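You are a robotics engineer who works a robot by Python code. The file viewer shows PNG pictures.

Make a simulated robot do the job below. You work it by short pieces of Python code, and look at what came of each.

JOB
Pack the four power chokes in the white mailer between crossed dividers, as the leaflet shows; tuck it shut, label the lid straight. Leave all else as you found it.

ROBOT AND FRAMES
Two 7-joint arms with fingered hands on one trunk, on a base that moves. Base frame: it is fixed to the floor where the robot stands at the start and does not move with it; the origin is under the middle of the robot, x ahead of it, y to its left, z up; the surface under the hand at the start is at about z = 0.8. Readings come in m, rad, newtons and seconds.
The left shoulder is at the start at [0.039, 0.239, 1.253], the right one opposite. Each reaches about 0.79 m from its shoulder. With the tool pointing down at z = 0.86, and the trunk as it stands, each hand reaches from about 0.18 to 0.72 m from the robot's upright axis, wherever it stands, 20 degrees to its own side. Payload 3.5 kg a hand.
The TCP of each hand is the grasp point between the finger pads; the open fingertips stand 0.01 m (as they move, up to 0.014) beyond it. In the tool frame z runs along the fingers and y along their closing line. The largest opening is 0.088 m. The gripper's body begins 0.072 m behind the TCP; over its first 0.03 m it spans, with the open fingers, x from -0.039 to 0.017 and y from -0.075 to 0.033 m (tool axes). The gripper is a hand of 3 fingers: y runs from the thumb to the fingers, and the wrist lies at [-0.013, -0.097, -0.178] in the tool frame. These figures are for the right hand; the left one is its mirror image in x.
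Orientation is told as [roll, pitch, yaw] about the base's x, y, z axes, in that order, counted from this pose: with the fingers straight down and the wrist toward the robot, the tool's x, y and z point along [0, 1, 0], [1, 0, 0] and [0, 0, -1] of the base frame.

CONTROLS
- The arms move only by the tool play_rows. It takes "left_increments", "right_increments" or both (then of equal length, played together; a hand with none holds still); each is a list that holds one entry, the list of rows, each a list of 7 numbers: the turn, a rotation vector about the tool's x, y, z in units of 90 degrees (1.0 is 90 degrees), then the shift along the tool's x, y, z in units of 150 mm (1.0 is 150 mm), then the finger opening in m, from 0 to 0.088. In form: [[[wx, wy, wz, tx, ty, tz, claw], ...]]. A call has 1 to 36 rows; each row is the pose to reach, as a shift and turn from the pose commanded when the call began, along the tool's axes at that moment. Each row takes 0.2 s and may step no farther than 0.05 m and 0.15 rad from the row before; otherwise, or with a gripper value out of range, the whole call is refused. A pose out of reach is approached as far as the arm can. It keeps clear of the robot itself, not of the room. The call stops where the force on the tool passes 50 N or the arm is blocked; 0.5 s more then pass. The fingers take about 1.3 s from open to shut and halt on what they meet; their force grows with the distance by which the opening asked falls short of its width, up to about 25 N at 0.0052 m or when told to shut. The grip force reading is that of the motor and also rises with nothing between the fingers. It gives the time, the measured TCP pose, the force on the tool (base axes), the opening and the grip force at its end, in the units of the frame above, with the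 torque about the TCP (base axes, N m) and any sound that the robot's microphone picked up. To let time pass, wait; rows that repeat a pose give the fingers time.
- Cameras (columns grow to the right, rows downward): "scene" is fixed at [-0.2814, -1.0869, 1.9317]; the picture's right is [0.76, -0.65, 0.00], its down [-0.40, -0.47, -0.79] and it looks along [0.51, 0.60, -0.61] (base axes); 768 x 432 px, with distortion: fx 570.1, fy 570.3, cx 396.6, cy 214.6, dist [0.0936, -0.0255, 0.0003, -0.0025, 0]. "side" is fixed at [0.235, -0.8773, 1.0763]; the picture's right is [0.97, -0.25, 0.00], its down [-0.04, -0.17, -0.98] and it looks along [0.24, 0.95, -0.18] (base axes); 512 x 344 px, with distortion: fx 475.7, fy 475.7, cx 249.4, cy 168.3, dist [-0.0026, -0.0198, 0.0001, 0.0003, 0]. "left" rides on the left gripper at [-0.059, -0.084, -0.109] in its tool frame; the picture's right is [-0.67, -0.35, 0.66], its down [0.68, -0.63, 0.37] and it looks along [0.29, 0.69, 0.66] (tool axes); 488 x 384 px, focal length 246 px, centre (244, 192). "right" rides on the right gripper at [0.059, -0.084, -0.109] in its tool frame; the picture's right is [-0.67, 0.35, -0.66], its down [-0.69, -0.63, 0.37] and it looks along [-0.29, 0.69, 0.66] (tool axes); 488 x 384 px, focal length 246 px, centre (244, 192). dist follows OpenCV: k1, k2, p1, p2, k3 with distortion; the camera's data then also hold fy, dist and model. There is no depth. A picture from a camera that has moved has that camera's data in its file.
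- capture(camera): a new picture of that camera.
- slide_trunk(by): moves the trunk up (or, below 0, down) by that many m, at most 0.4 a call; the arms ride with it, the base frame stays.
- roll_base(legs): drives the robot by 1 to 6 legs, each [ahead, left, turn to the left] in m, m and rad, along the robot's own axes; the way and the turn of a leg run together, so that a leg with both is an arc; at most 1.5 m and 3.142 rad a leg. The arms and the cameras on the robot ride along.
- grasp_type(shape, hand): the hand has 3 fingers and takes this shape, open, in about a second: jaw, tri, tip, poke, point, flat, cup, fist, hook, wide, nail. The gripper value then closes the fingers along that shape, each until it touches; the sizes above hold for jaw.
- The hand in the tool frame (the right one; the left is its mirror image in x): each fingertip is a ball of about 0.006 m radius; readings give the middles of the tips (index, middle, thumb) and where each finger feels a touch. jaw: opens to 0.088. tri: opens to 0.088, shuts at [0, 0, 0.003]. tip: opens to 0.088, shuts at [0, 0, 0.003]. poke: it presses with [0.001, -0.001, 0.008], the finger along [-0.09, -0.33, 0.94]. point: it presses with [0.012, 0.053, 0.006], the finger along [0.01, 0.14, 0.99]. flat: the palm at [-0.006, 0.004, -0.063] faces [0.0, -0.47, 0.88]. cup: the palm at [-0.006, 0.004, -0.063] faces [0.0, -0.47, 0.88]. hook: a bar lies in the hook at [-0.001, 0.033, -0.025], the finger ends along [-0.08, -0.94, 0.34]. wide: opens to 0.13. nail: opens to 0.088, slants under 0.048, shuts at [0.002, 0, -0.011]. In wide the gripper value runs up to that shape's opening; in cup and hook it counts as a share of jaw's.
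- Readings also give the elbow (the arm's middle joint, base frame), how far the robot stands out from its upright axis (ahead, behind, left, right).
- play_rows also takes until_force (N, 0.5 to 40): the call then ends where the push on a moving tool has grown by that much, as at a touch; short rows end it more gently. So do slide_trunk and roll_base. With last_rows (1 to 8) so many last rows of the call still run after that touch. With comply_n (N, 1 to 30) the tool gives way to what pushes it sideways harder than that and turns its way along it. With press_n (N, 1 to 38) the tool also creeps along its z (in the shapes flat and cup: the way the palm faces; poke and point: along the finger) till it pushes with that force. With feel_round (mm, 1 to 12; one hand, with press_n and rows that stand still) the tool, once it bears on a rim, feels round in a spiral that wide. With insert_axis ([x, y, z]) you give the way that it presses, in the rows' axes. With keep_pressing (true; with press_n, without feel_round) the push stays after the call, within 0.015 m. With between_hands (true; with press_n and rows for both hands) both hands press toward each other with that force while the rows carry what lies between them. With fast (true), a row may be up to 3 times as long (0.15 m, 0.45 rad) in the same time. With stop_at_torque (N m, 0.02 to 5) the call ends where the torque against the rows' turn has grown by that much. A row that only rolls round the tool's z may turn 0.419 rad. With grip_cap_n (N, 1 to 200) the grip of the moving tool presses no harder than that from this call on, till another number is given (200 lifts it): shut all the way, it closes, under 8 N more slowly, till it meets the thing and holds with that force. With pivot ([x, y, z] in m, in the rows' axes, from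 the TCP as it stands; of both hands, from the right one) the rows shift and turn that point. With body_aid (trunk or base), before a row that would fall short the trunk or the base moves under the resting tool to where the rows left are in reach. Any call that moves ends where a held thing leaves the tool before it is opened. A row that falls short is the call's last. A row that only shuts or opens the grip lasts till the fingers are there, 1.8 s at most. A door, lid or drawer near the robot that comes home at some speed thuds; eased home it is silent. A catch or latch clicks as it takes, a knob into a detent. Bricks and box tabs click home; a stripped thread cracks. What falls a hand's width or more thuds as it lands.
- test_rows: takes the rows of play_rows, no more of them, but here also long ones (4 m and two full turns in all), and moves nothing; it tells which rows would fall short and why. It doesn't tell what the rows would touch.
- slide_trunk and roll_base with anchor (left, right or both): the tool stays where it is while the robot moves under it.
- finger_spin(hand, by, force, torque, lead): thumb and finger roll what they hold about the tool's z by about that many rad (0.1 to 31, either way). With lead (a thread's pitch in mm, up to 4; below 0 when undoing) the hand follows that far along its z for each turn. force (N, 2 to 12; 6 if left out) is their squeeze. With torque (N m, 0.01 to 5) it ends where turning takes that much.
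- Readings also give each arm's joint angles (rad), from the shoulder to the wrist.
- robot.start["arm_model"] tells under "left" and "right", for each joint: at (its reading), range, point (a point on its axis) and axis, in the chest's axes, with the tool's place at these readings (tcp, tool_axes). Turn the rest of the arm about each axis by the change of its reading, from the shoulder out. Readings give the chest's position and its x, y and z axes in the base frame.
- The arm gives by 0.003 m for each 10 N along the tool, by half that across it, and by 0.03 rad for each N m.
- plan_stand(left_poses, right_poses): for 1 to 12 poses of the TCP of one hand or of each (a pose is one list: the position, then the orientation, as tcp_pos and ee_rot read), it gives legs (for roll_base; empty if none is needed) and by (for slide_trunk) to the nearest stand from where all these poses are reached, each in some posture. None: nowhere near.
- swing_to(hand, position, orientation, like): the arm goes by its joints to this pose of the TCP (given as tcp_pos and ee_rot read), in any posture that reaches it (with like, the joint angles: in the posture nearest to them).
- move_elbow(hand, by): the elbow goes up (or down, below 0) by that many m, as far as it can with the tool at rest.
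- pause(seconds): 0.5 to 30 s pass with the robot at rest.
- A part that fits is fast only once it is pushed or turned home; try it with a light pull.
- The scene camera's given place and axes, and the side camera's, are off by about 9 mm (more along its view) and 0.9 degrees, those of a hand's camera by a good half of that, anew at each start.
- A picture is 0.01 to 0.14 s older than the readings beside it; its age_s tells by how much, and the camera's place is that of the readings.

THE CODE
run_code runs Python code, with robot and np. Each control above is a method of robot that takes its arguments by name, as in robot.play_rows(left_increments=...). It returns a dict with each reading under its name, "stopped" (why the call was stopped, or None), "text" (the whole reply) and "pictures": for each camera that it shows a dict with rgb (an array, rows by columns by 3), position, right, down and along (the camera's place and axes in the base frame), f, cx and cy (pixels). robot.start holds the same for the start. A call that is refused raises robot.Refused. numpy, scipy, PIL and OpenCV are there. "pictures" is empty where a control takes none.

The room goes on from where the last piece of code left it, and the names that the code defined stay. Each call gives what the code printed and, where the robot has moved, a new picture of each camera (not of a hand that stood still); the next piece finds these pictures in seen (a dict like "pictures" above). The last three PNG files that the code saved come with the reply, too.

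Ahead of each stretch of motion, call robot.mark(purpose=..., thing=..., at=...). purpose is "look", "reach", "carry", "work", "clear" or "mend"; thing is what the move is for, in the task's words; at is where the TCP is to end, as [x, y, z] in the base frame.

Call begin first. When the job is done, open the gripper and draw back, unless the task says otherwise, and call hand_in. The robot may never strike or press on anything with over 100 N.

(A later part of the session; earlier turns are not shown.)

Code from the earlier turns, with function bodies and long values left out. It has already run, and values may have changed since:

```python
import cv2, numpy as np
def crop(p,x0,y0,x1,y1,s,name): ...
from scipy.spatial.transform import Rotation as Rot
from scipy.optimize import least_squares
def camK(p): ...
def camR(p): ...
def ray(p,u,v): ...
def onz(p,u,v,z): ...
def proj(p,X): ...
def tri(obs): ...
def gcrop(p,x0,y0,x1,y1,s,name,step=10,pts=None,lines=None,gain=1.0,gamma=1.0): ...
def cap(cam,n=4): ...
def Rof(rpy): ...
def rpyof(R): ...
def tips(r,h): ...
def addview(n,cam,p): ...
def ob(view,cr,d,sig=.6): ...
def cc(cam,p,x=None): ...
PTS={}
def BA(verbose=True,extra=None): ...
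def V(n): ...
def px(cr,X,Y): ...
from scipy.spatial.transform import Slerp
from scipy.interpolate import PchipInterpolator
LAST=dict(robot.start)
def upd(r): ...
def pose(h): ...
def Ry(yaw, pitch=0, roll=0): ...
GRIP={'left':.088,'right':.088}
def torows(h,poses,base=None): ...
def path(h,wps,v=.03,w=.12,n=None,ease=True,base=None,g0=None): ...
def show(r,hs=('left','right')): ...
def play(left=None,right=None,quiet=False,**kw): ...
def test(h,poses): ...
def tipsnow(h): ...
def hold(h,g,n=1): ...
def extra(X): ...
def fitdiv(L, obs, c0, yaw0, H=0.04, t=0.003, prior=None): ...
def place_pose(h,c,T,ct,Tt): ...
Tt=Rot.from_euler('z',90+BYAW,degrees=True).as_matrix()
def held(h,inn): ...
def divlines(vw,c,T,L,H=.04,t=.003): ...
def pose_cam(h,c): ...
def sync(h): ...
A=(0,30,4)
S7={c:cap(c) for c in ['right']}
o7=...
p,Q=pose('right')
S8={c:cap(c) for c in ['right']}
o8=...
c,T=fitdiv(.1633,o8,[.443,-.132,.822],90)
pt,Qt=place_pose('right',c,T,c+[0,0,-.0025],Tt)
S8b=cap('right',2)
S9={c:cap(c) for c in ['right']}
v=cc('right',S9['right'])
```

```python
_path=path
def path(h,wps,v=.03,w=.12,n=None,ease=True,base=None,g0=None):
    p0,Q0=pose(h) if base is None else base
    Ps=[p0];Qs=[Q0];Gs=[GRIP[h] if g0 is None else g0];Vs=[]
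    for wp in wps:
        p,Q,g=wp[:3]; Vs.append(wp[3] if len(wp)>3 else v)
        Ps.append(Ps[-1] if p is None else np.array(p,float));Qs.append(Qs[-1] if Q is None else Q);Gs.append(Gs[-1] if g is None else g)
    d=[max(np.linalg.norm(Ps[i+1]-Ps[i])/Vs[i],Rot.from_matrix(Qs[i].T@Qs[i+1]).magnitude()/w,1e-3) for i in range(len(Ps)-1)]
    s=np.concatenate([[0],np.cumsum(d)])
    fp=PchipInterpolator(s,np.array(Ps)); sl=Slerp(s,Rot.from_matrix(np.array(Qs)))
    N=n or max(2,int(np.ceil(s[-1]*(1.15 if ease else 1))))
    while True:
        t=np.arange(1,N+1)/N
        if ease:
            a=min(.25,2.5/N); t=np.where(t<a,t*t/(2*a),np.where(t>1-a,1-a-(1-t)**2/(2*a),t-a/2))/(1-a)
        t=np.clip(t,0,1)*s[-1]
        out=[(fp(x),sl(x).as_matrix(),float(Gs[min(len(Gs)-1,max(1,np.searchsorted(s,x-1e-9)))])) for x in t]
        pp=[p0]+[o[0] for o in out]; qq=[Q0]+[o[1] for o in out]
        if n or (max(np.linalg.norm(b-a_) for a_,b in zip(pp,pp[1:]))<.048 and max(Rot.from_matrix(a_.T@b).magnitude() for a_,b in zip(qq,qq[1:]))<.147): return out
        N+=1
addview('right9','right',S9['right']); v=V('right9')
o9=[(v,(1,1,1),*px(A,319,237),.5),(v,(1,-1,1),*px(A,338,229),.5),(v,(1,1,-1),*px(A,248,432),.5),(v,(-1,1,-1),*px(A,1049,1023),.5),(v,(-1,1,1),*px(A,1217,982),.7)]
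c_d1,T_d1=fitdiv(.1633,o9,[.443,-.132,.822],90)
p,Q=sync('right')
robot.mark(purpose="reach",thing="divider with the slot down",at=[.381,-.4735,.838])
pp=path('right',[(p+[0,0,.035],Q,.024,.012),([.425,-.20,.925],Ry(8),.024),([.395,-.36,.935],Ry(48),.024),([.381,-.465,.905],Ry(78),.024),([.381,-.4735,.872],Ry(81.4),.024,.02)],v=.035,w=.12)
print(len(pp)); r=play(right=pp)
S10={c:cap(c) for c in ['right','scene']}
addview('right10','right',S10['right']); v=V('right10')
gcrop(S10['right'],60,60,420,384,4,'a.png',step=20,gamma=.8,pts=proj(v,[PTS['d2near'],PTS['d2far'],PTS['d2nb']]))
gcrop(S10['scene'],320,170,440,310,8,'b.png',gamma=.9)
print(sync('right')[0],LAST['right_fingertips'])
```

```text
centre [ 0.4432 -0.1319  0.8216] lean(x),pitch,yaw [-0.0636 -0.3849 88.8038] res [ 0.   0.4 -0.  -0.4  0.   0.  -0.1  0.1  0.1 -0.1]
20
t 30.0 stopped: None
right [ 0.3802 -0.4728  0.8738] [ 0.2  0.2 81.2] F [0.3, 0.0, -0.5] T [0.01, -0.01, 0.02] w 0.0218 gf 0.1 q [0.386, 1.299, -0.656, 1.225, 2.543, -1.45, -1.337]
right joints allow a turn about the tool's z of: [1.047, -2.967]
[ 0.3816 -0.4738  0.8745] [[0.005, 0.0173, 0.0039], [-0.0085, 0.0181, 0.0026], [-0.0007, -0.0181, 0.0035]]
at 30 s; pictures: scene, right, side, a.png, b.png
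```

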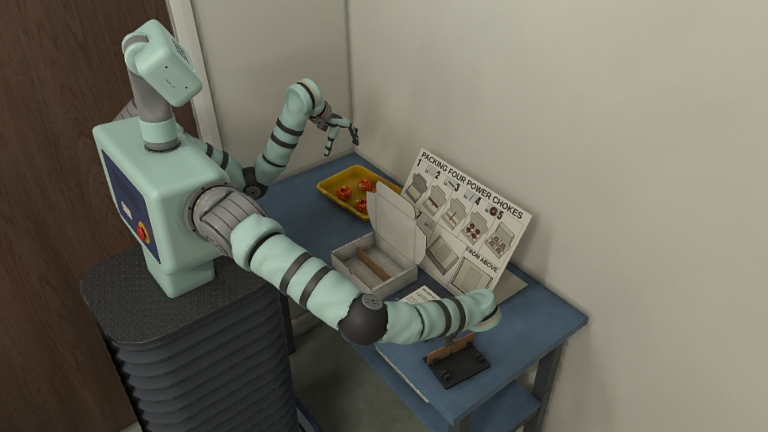

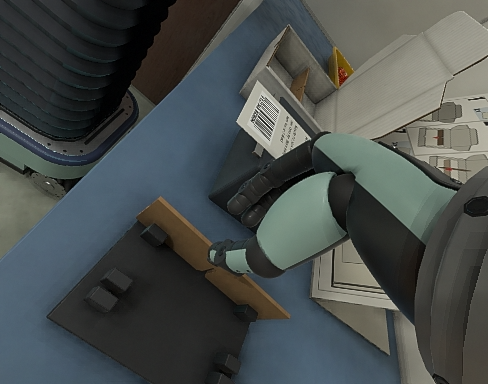

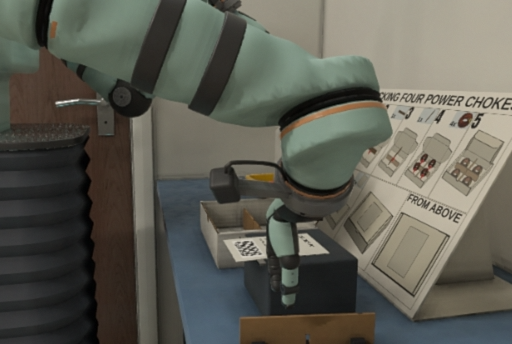

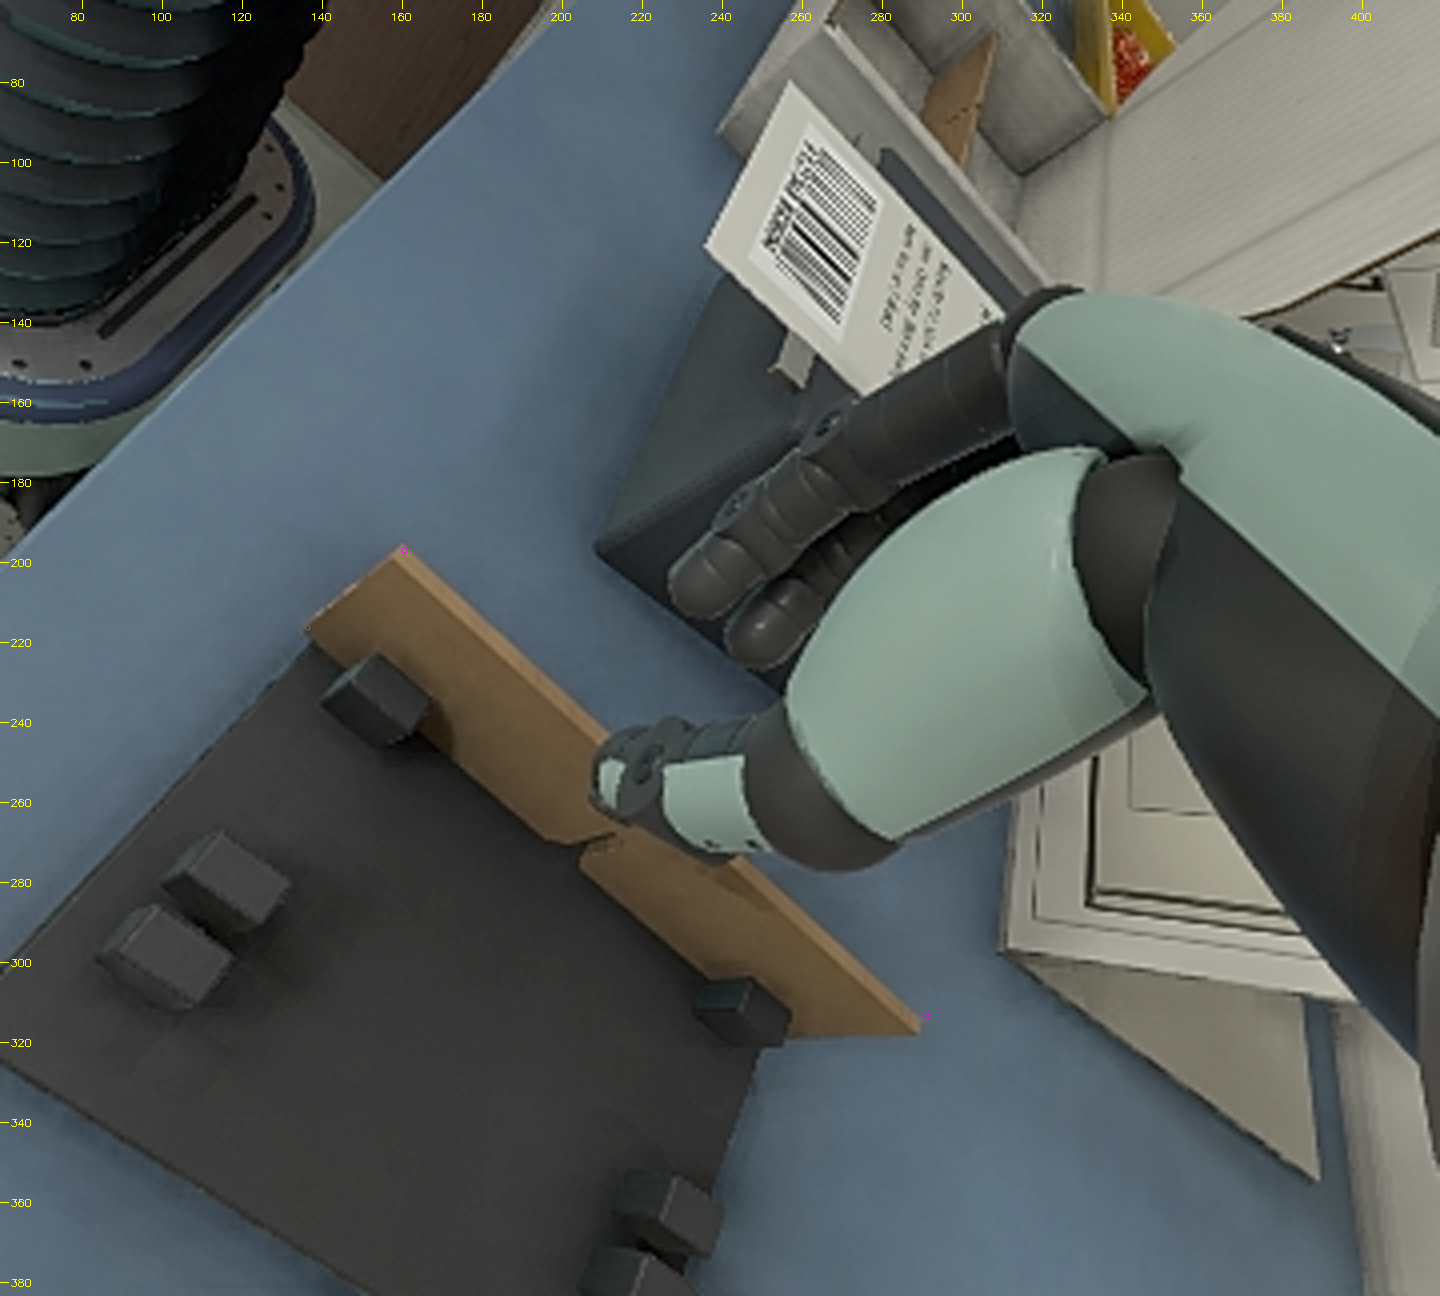

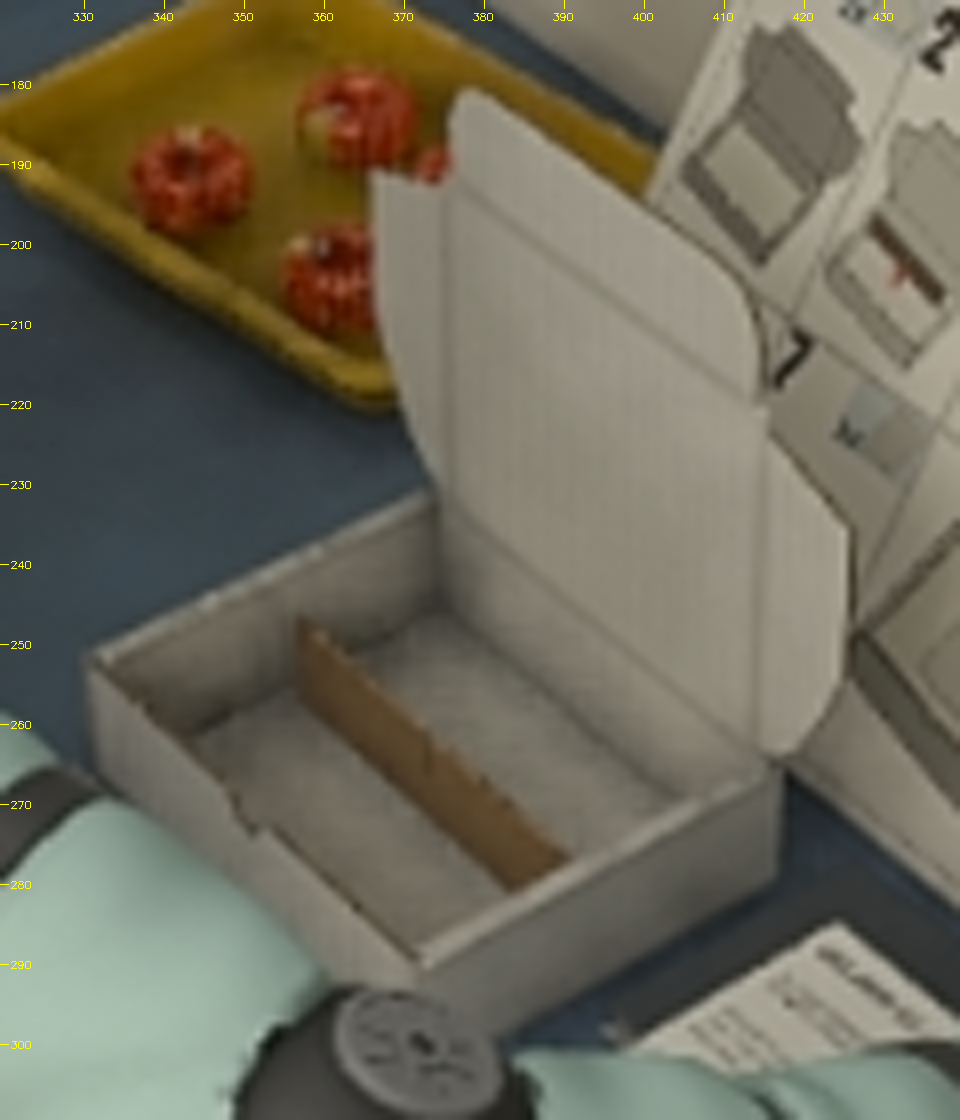

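```python
r=play(right=path('right',[([.381,-.4742,.838],Ry(81.4),.024)],v=.012),until_force=4)
if r['stopped'] is None:
    r=play(right=hold('right',0.0,1),grip_cap_n=8)
    if 'right_touch' in r and LAST['right_finger_force']>4:
        robot.mark(purpose="carry",thing="divider with the slot down",at=[.417,-.131,.834])
        p,Q=sync('right')
        pp=path('right',[(p+[0,0,.03],Q,0,.012),([.383,-.45,.922],Ry(82),0),([.392,-.30,.938],Ry(85),0),([.408,-.16,.92],Ry(88),0),([.414,-.131,.894],Ry(88.7),0,.02)],v=.032,w=.1)
        t=test('right',pp)
        if 'every row' in t['text']:
            r=play(right=pp)
S11={c:cap(c) for c in ['right','side']}
addview('right11','right',S11['right']);addview('side11','side',S11['side'])
gcrop(S11['right'],40,60,400,384,4,'a.png',step=20,gamma=.8)
gcrop(S11['side'],170,130,350,290,6,'c.png',gamma=.9)
```

```text
t 31.8 stopped: None
right [ 0.3802 -0.4738  0.8378] [ 0.2  0.2 81.2] F [-1.0, 1.2, 0.0] T [-0.01, -0.01, 0.0] w 0.0218 gf 0.0 q [0.389, 1.204, -0.665, 1.114, 2.499, -1.447, -1.401]
right joints allow a turn about the tool's z of: [1.047, -2.793]
t 33.1 stopped: None
right [ 0.3801 -0.4739  0.8381] [-0.1 -0.1 81.9] F [0.4, -0.2, 0.6] T [0.02, 0.0, -0.03] w 0.0 gf 7.6 q [0.389, 1.201, -0.661, 1.107, 2.508, -1.459, -1.414]
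left_mean force: [0.05, 0.1, 0.04] | right_mean force: [-0.02, 0.1, 0.28] | right_touch: [[0.0052, -0.0009, 0.0034], -, [-0.0004, -0.003, 0.0029]] | right joints allow a turn about the tool's z of: [1.047, -2.793]
every row is in reach
right fingertips at the last pose, as now bent (base frame): [[0.41, -0.126, 0.888], [0.424, -0.124, 0.889], [0.414, -0.138, 0.889]]
t 37.0 stopped: None
right [ 0.413  -0.1293  0.8924] [ 0.   0.1 88.3] F [0.3, 1.1, -0.5] T [-0.02, -0.03, 0.01] w 0.0 gf 8.2 q [0.77, 0.888, -0.979, 1.731, 1.847, -1.133, -0.492]
right_touch: [[0.0036, 0.0002, 0.003], [-0.0087, 0.0001, 0.0011], [-0.0003, -0.0024, 0.0026]] | right joints allow a turn about the tool's z of: [2.618, -3.84]
at 37 s; pictures: scene, right, side, a.png, c.png
```

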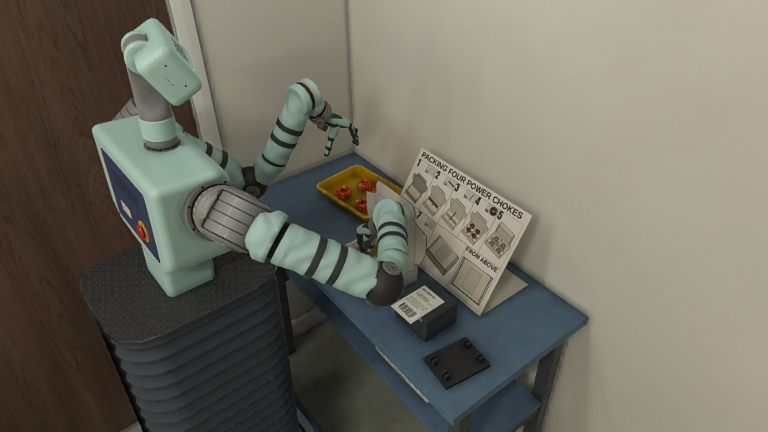

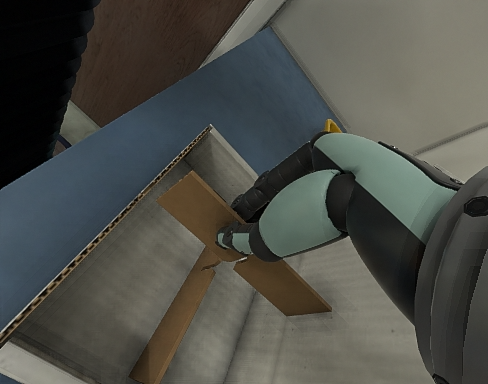

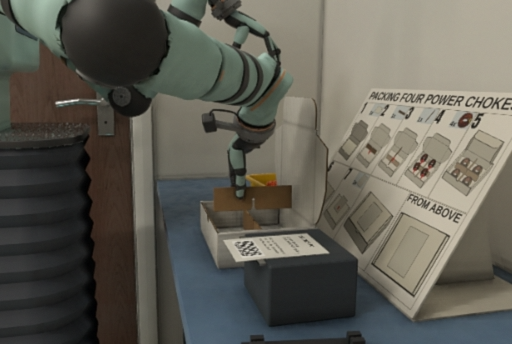

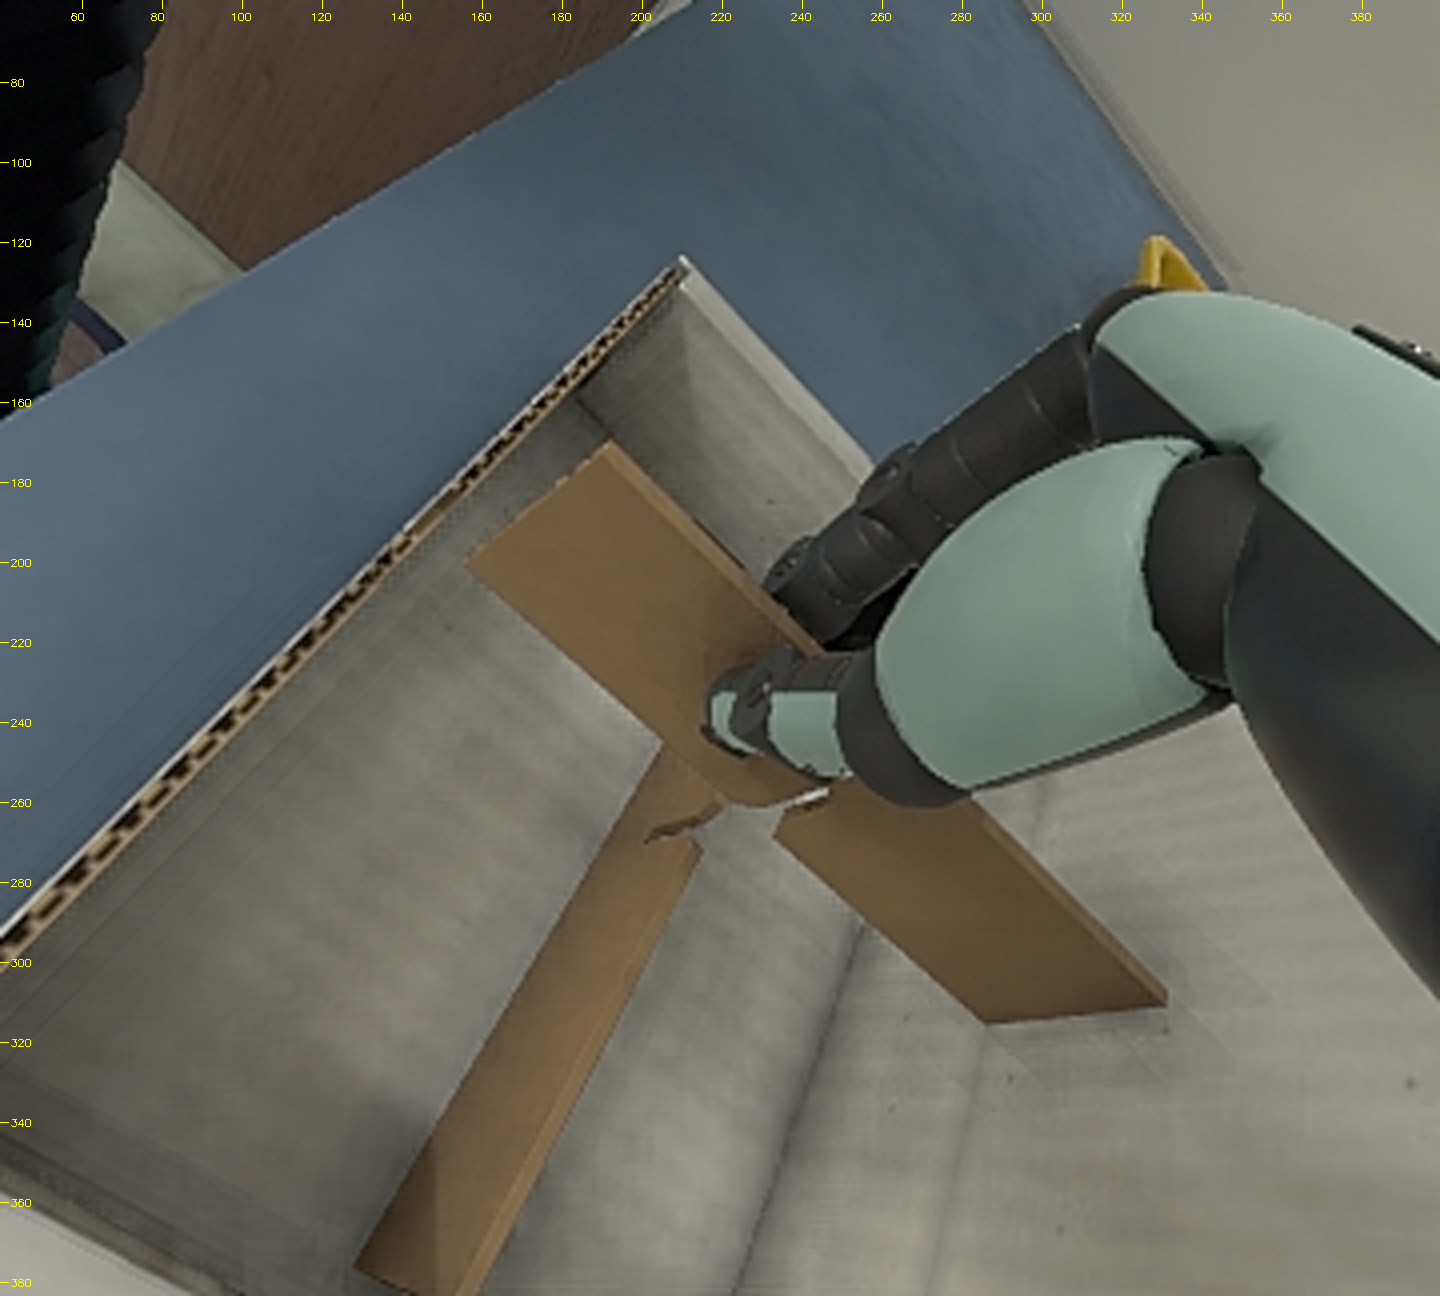

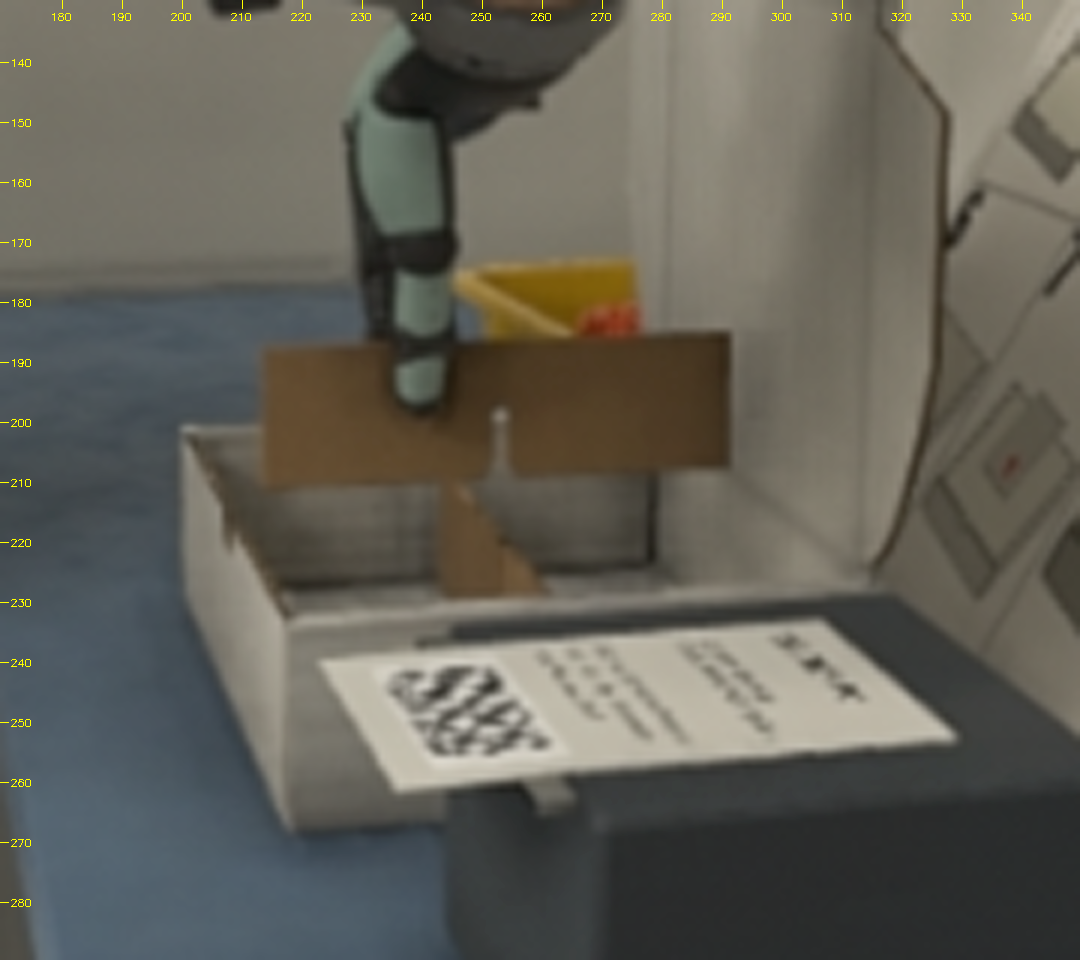

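```python
v=V('right11'); vs=V('side11'); A=(40,60,4); Sd=(170,130,6)
o11=[(v,(-1,-1,1),*px(A,604,449),.5),(v,(-1,1,1),*px(A,612,439),.5),(v,(-1,-1,-1),*px(A,464,565),.5),(v,(1,-1,-1),*px(A,988,1025),.5),(v,(1,-1,1),*px(A,1168,1005),.5),
 (vs,(-1,-1,1),*px(Sd,262,349),1.),(vs,(-1,-1,-1),*px(Sd,265,489),1.),(vs,(1,-1,1),*px(Sd,731,333),1.),(vs,(1,-1,-1),*px(Sd,731,467),1.)]
c2,T2=fitdiv(.1367,o11,[.44,-.131,.88],0)
c2b,T2b=fitdiv(.1367,o11[:5],[.44,-.131,.88],0)
def slot(c,T,up,w=.0045,fl=.012):
    s=1 if up else -1
    return [np.array([c+T@np.array([a,b,s*z]) for a,z in[(-fl/2,.02),(-w/2,.014),(-w/2,0),(w/2,0),(w/2,.014),(fl/2,.02)]]) for b in(.0015,-.0015)]
L=[proj(v,s) for s in slot(c_d1,T_d1,True)+slot(c2b,T2b,False)]+divlines(v,c_d1,T_d1,.1633)
gcrop(S11['right'],180,230,270,300,15,'a.png',gamma=.8,lines=L)
gcrop(S11['right'],180,230,270,300,15,'b.png',gamma=.8)
gcrop(S11['right'],110,240,230,384,8,'c.png',gamma=.8,lines=L)
```

```text
centre [ 0.4411 -0.131   0.8805] lean(x),pitch,yaw [-4.4013  0.7281 -1.2879] res [-0.3  0.9  0.7 -0.1 -0.3 -0.7  0.2  0.4  0.5 -0.3 -0.8  0.4 -1.2  0.7 -0.5  0.7 -0.8  1.2]
centre [ 0.4411 -0.1308  0.8802] lean(x),pitch,yaw [-4.4866  0.5931 -1.4322] res [-0.5  0.8  0.5 -0.2 -0.1 -0.7  0.   0.5  0.1 -0.5]
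at 37 s; pictures: a.png, b.png, c.png
```

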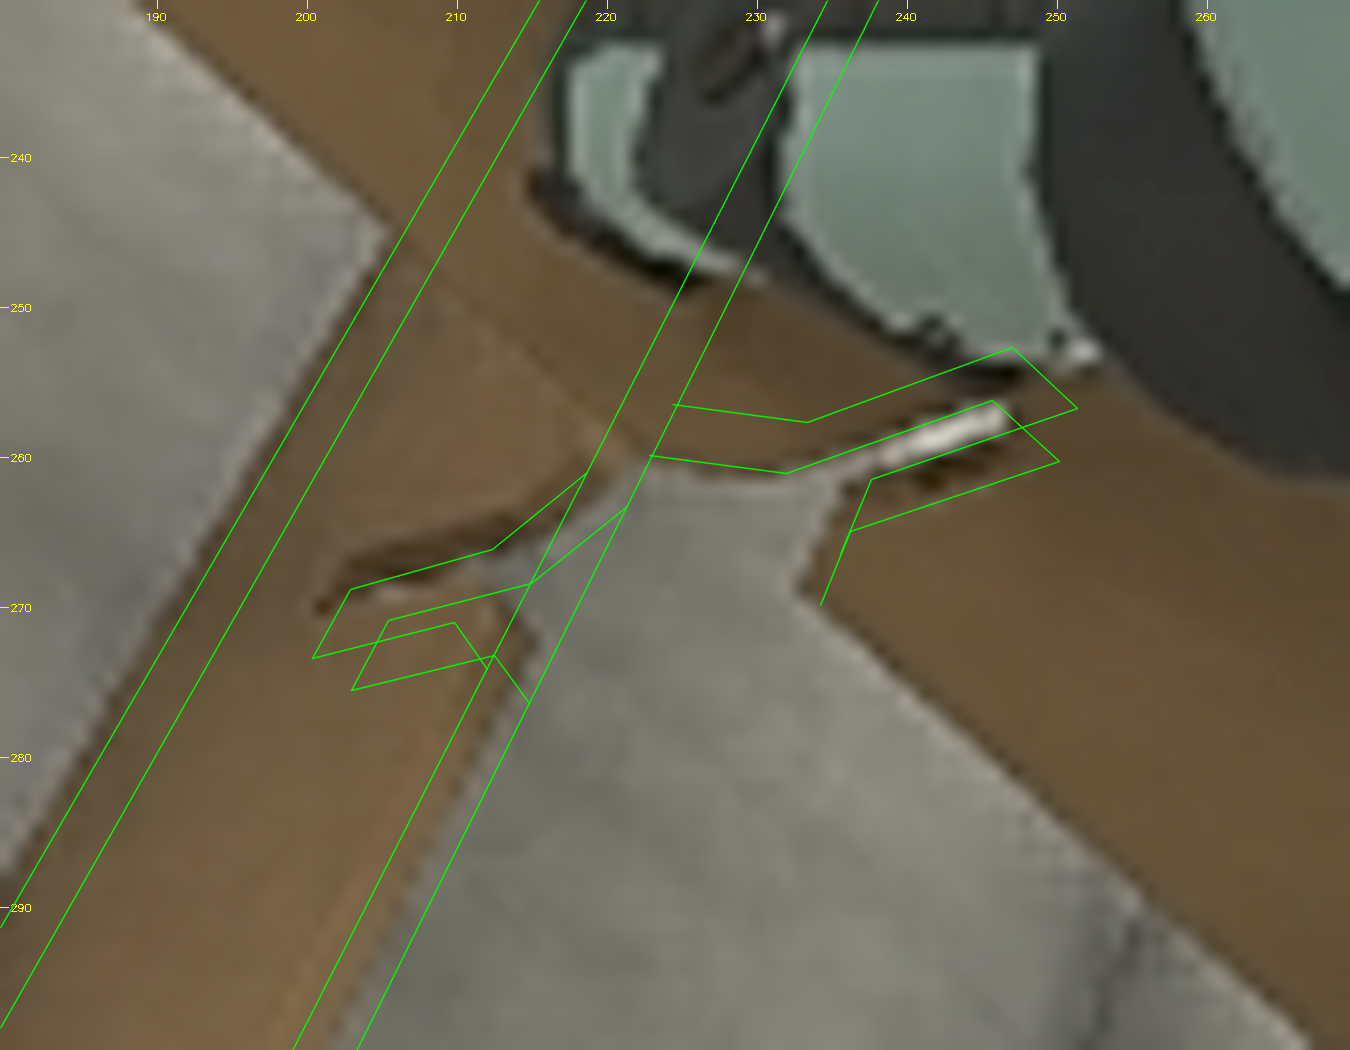

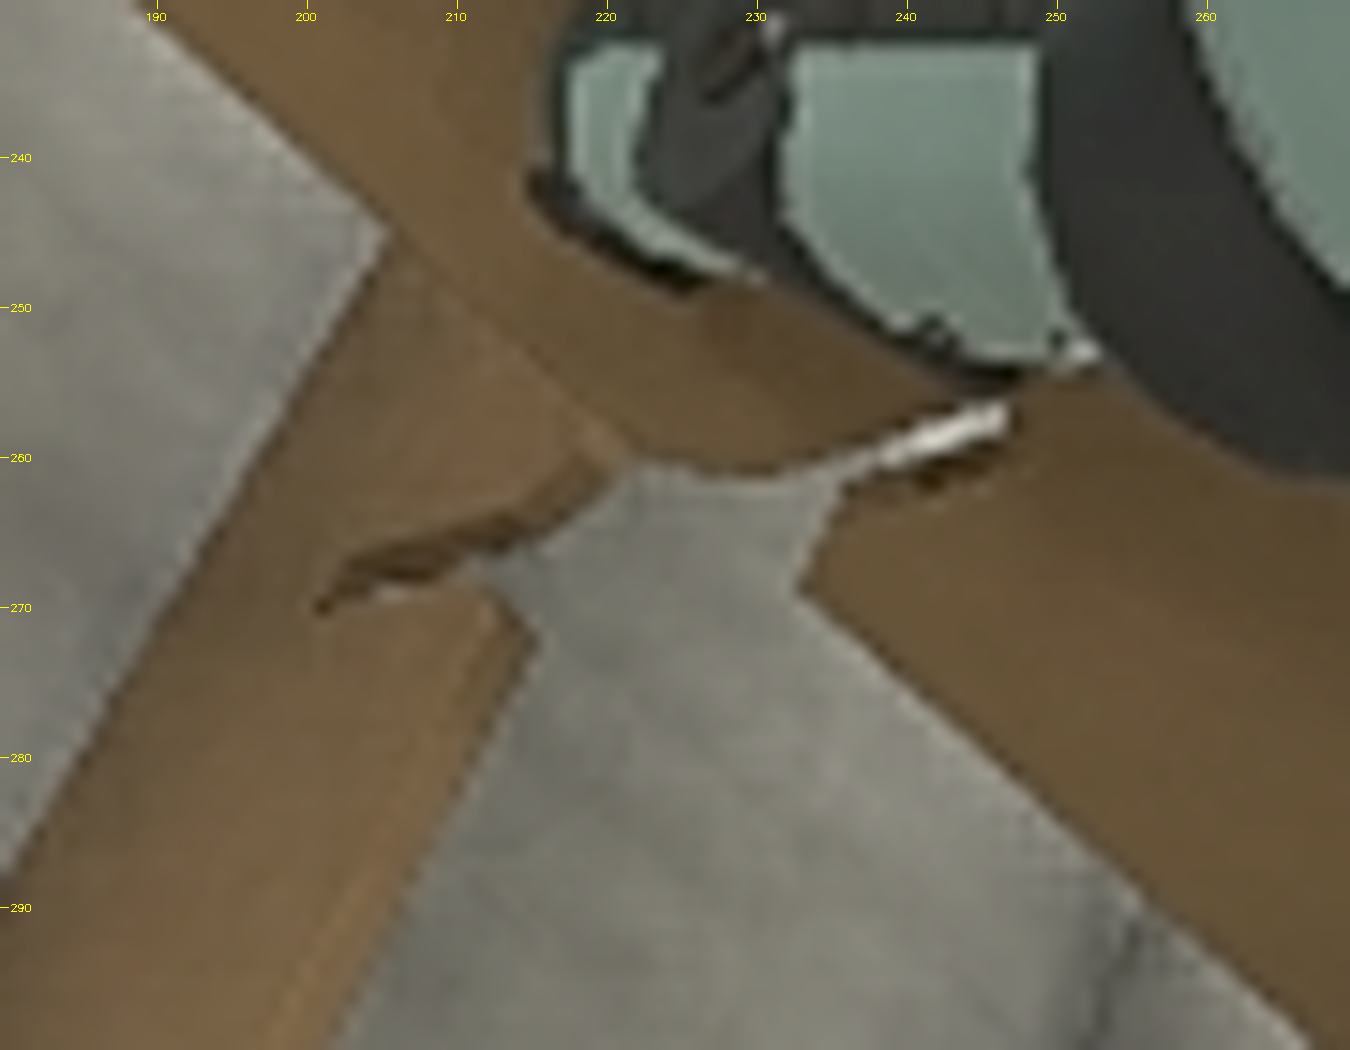

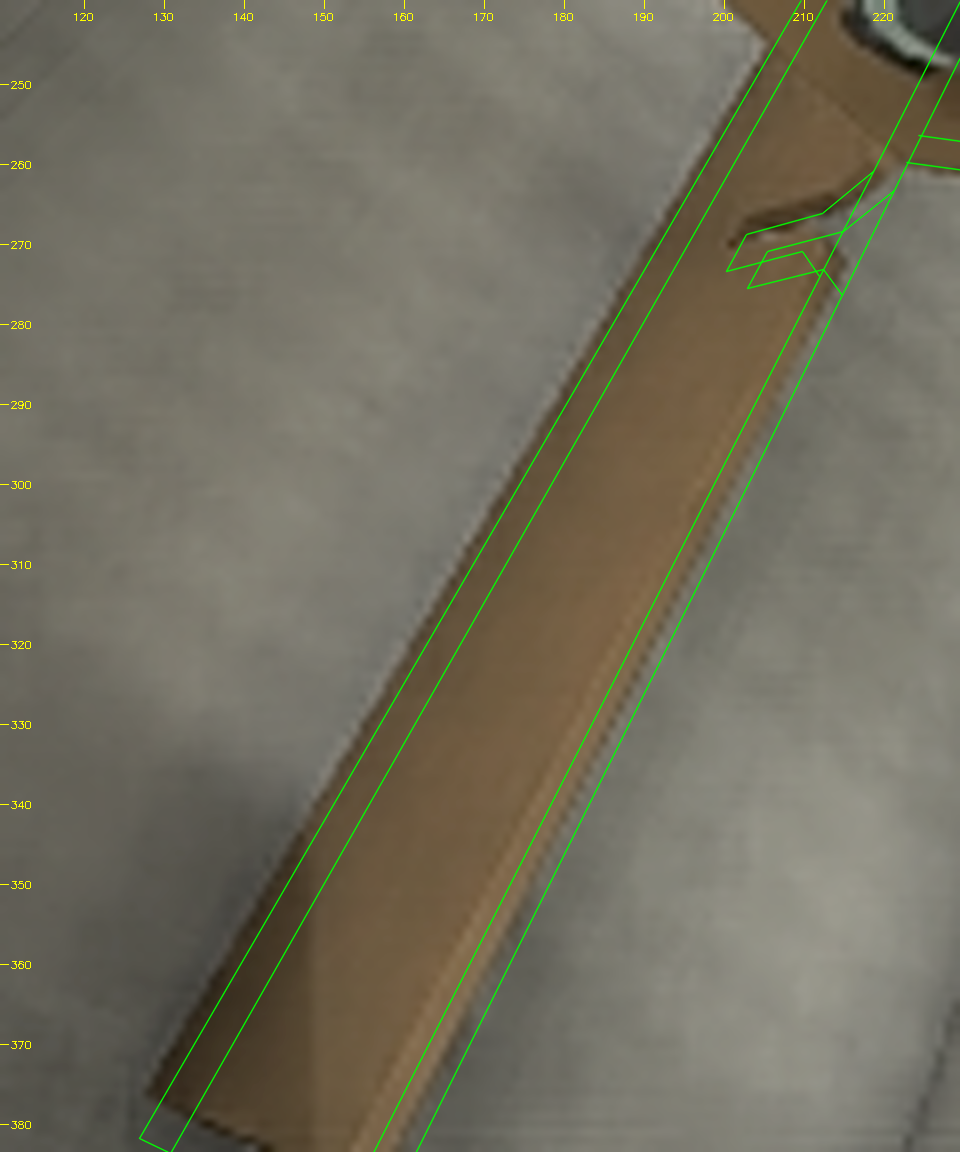

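```python
def fitshift(v,c,T,obs,free=(0,1)):
    def f(x):
        d=np.zeros(3); d[list(free)]=x
        return np.concatenate([proj(v,c+d+T@np.array(l))[0]-uv for l,uv in obs])
    s=least_squares(f,np.zeros(len(free)),x_scale=.01); d=np.zeros(3); d[list(free)]=s.x; print('shift',d,'res',s.fun.round(1)); return c+d
T_d1=Rot.from_euler('z',88.8,degrees=True).as_matrix()
B=(180,230,15)
ob1=[([-.1633/2,.0015,-.02],px((110,240,8),145,1095)),([-.0056,-.0015,.02],px(B,540,637)),([-.002,.0015,0],px(B,316,612)),([.002,.0015,0],px(B,345,560))]
cd=fitshift(v,c_d1,T_d1,ob1); cd3=fitshift(v,c_d1,T_d1,ob1,(0,1,2)); print(cd,cd3)
Tt2=Rot.from_euler('z',-1.25,degrees=True).as_matrix()
p,Q=sync('right'); d2_in=(Q.T@(c2b-p),Q.T@T2b)
pt,Qt=place_pose('right',c2b,T2b,[cd[0],cd[1],.8216+.04+.002],Tt2); print(pt,np.degrees(rpyof(Qt)))
r=play(right=path('right',[(pt,Qt,0)],v=.006,w=.02))
S12={c:cap(c) for c in ['right','side']}
addview('right12','right',S12['right']); v=V('right12'); sync('right'); c2,T2=held('right',d2_in); print(c2,Rot.from_matrix(T2).as_euler('xyz',degrees=True))
L=[proj(v,s) for s in slot(cd,T_d1,True,.004,.0112)+slot(c2,T2,False,.004,.0112)]+divlines(v,cd,T_d1,.1633)+divlines(v,c2,T2,.1367)
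gcrop(S12['right'],180,220,270,290,15,'a.png',gamma=.8,lines=L)
gcrop(S12['right'],180,220,270,290,15,'b.png',gamma=.8)
gcrop(S12['right'],110,150,350,384,6,'c.png',gamma=.8)
```

```text
shift [-0.0012  0.0023  0.    ] res [ 0.2  0.8 -0.3  0.3  0.1 -0.5  0.3 -1. ]
shift [-0.0007  0.0026 -0.0012] res [ 0.5  0.4 -0.6  0.5 -0.1 -0.2  0.2 -0.8]
[ 0.4419 -0.1296  0.8216] [ 0.4424 -0.1293  0.8204]
[ 0.4166 -0.1297  0.8743] [-0.4972 -4.3051 88.3754]
t 38.4 stopped: None
right [ 0.4149 -0.13    0.8753] [-0.7 -3.9 88.6] F [-0.9, 0.1, -0.4] T [0.0, 0.01, 0.02] w 0.0 gf 8.3 q [0.7, 0.862, -0.941, 1.677, 1.878, -1.08, -0.639]
right_touch: [[0.0036, -0.0002, 0.0036], [-0.0096, -0.0003, 0.0017], [0.0008, -0.0025, 0.0028]] | right joints allow a turn about the tool's z of: [2.618, -3.665]
[ 0.443  -0.1303  0.8641] [-0.325  -0.1351 -0.9866]
at 38 s; pictures: scene, right, side, a.png, b.png, c.png
```

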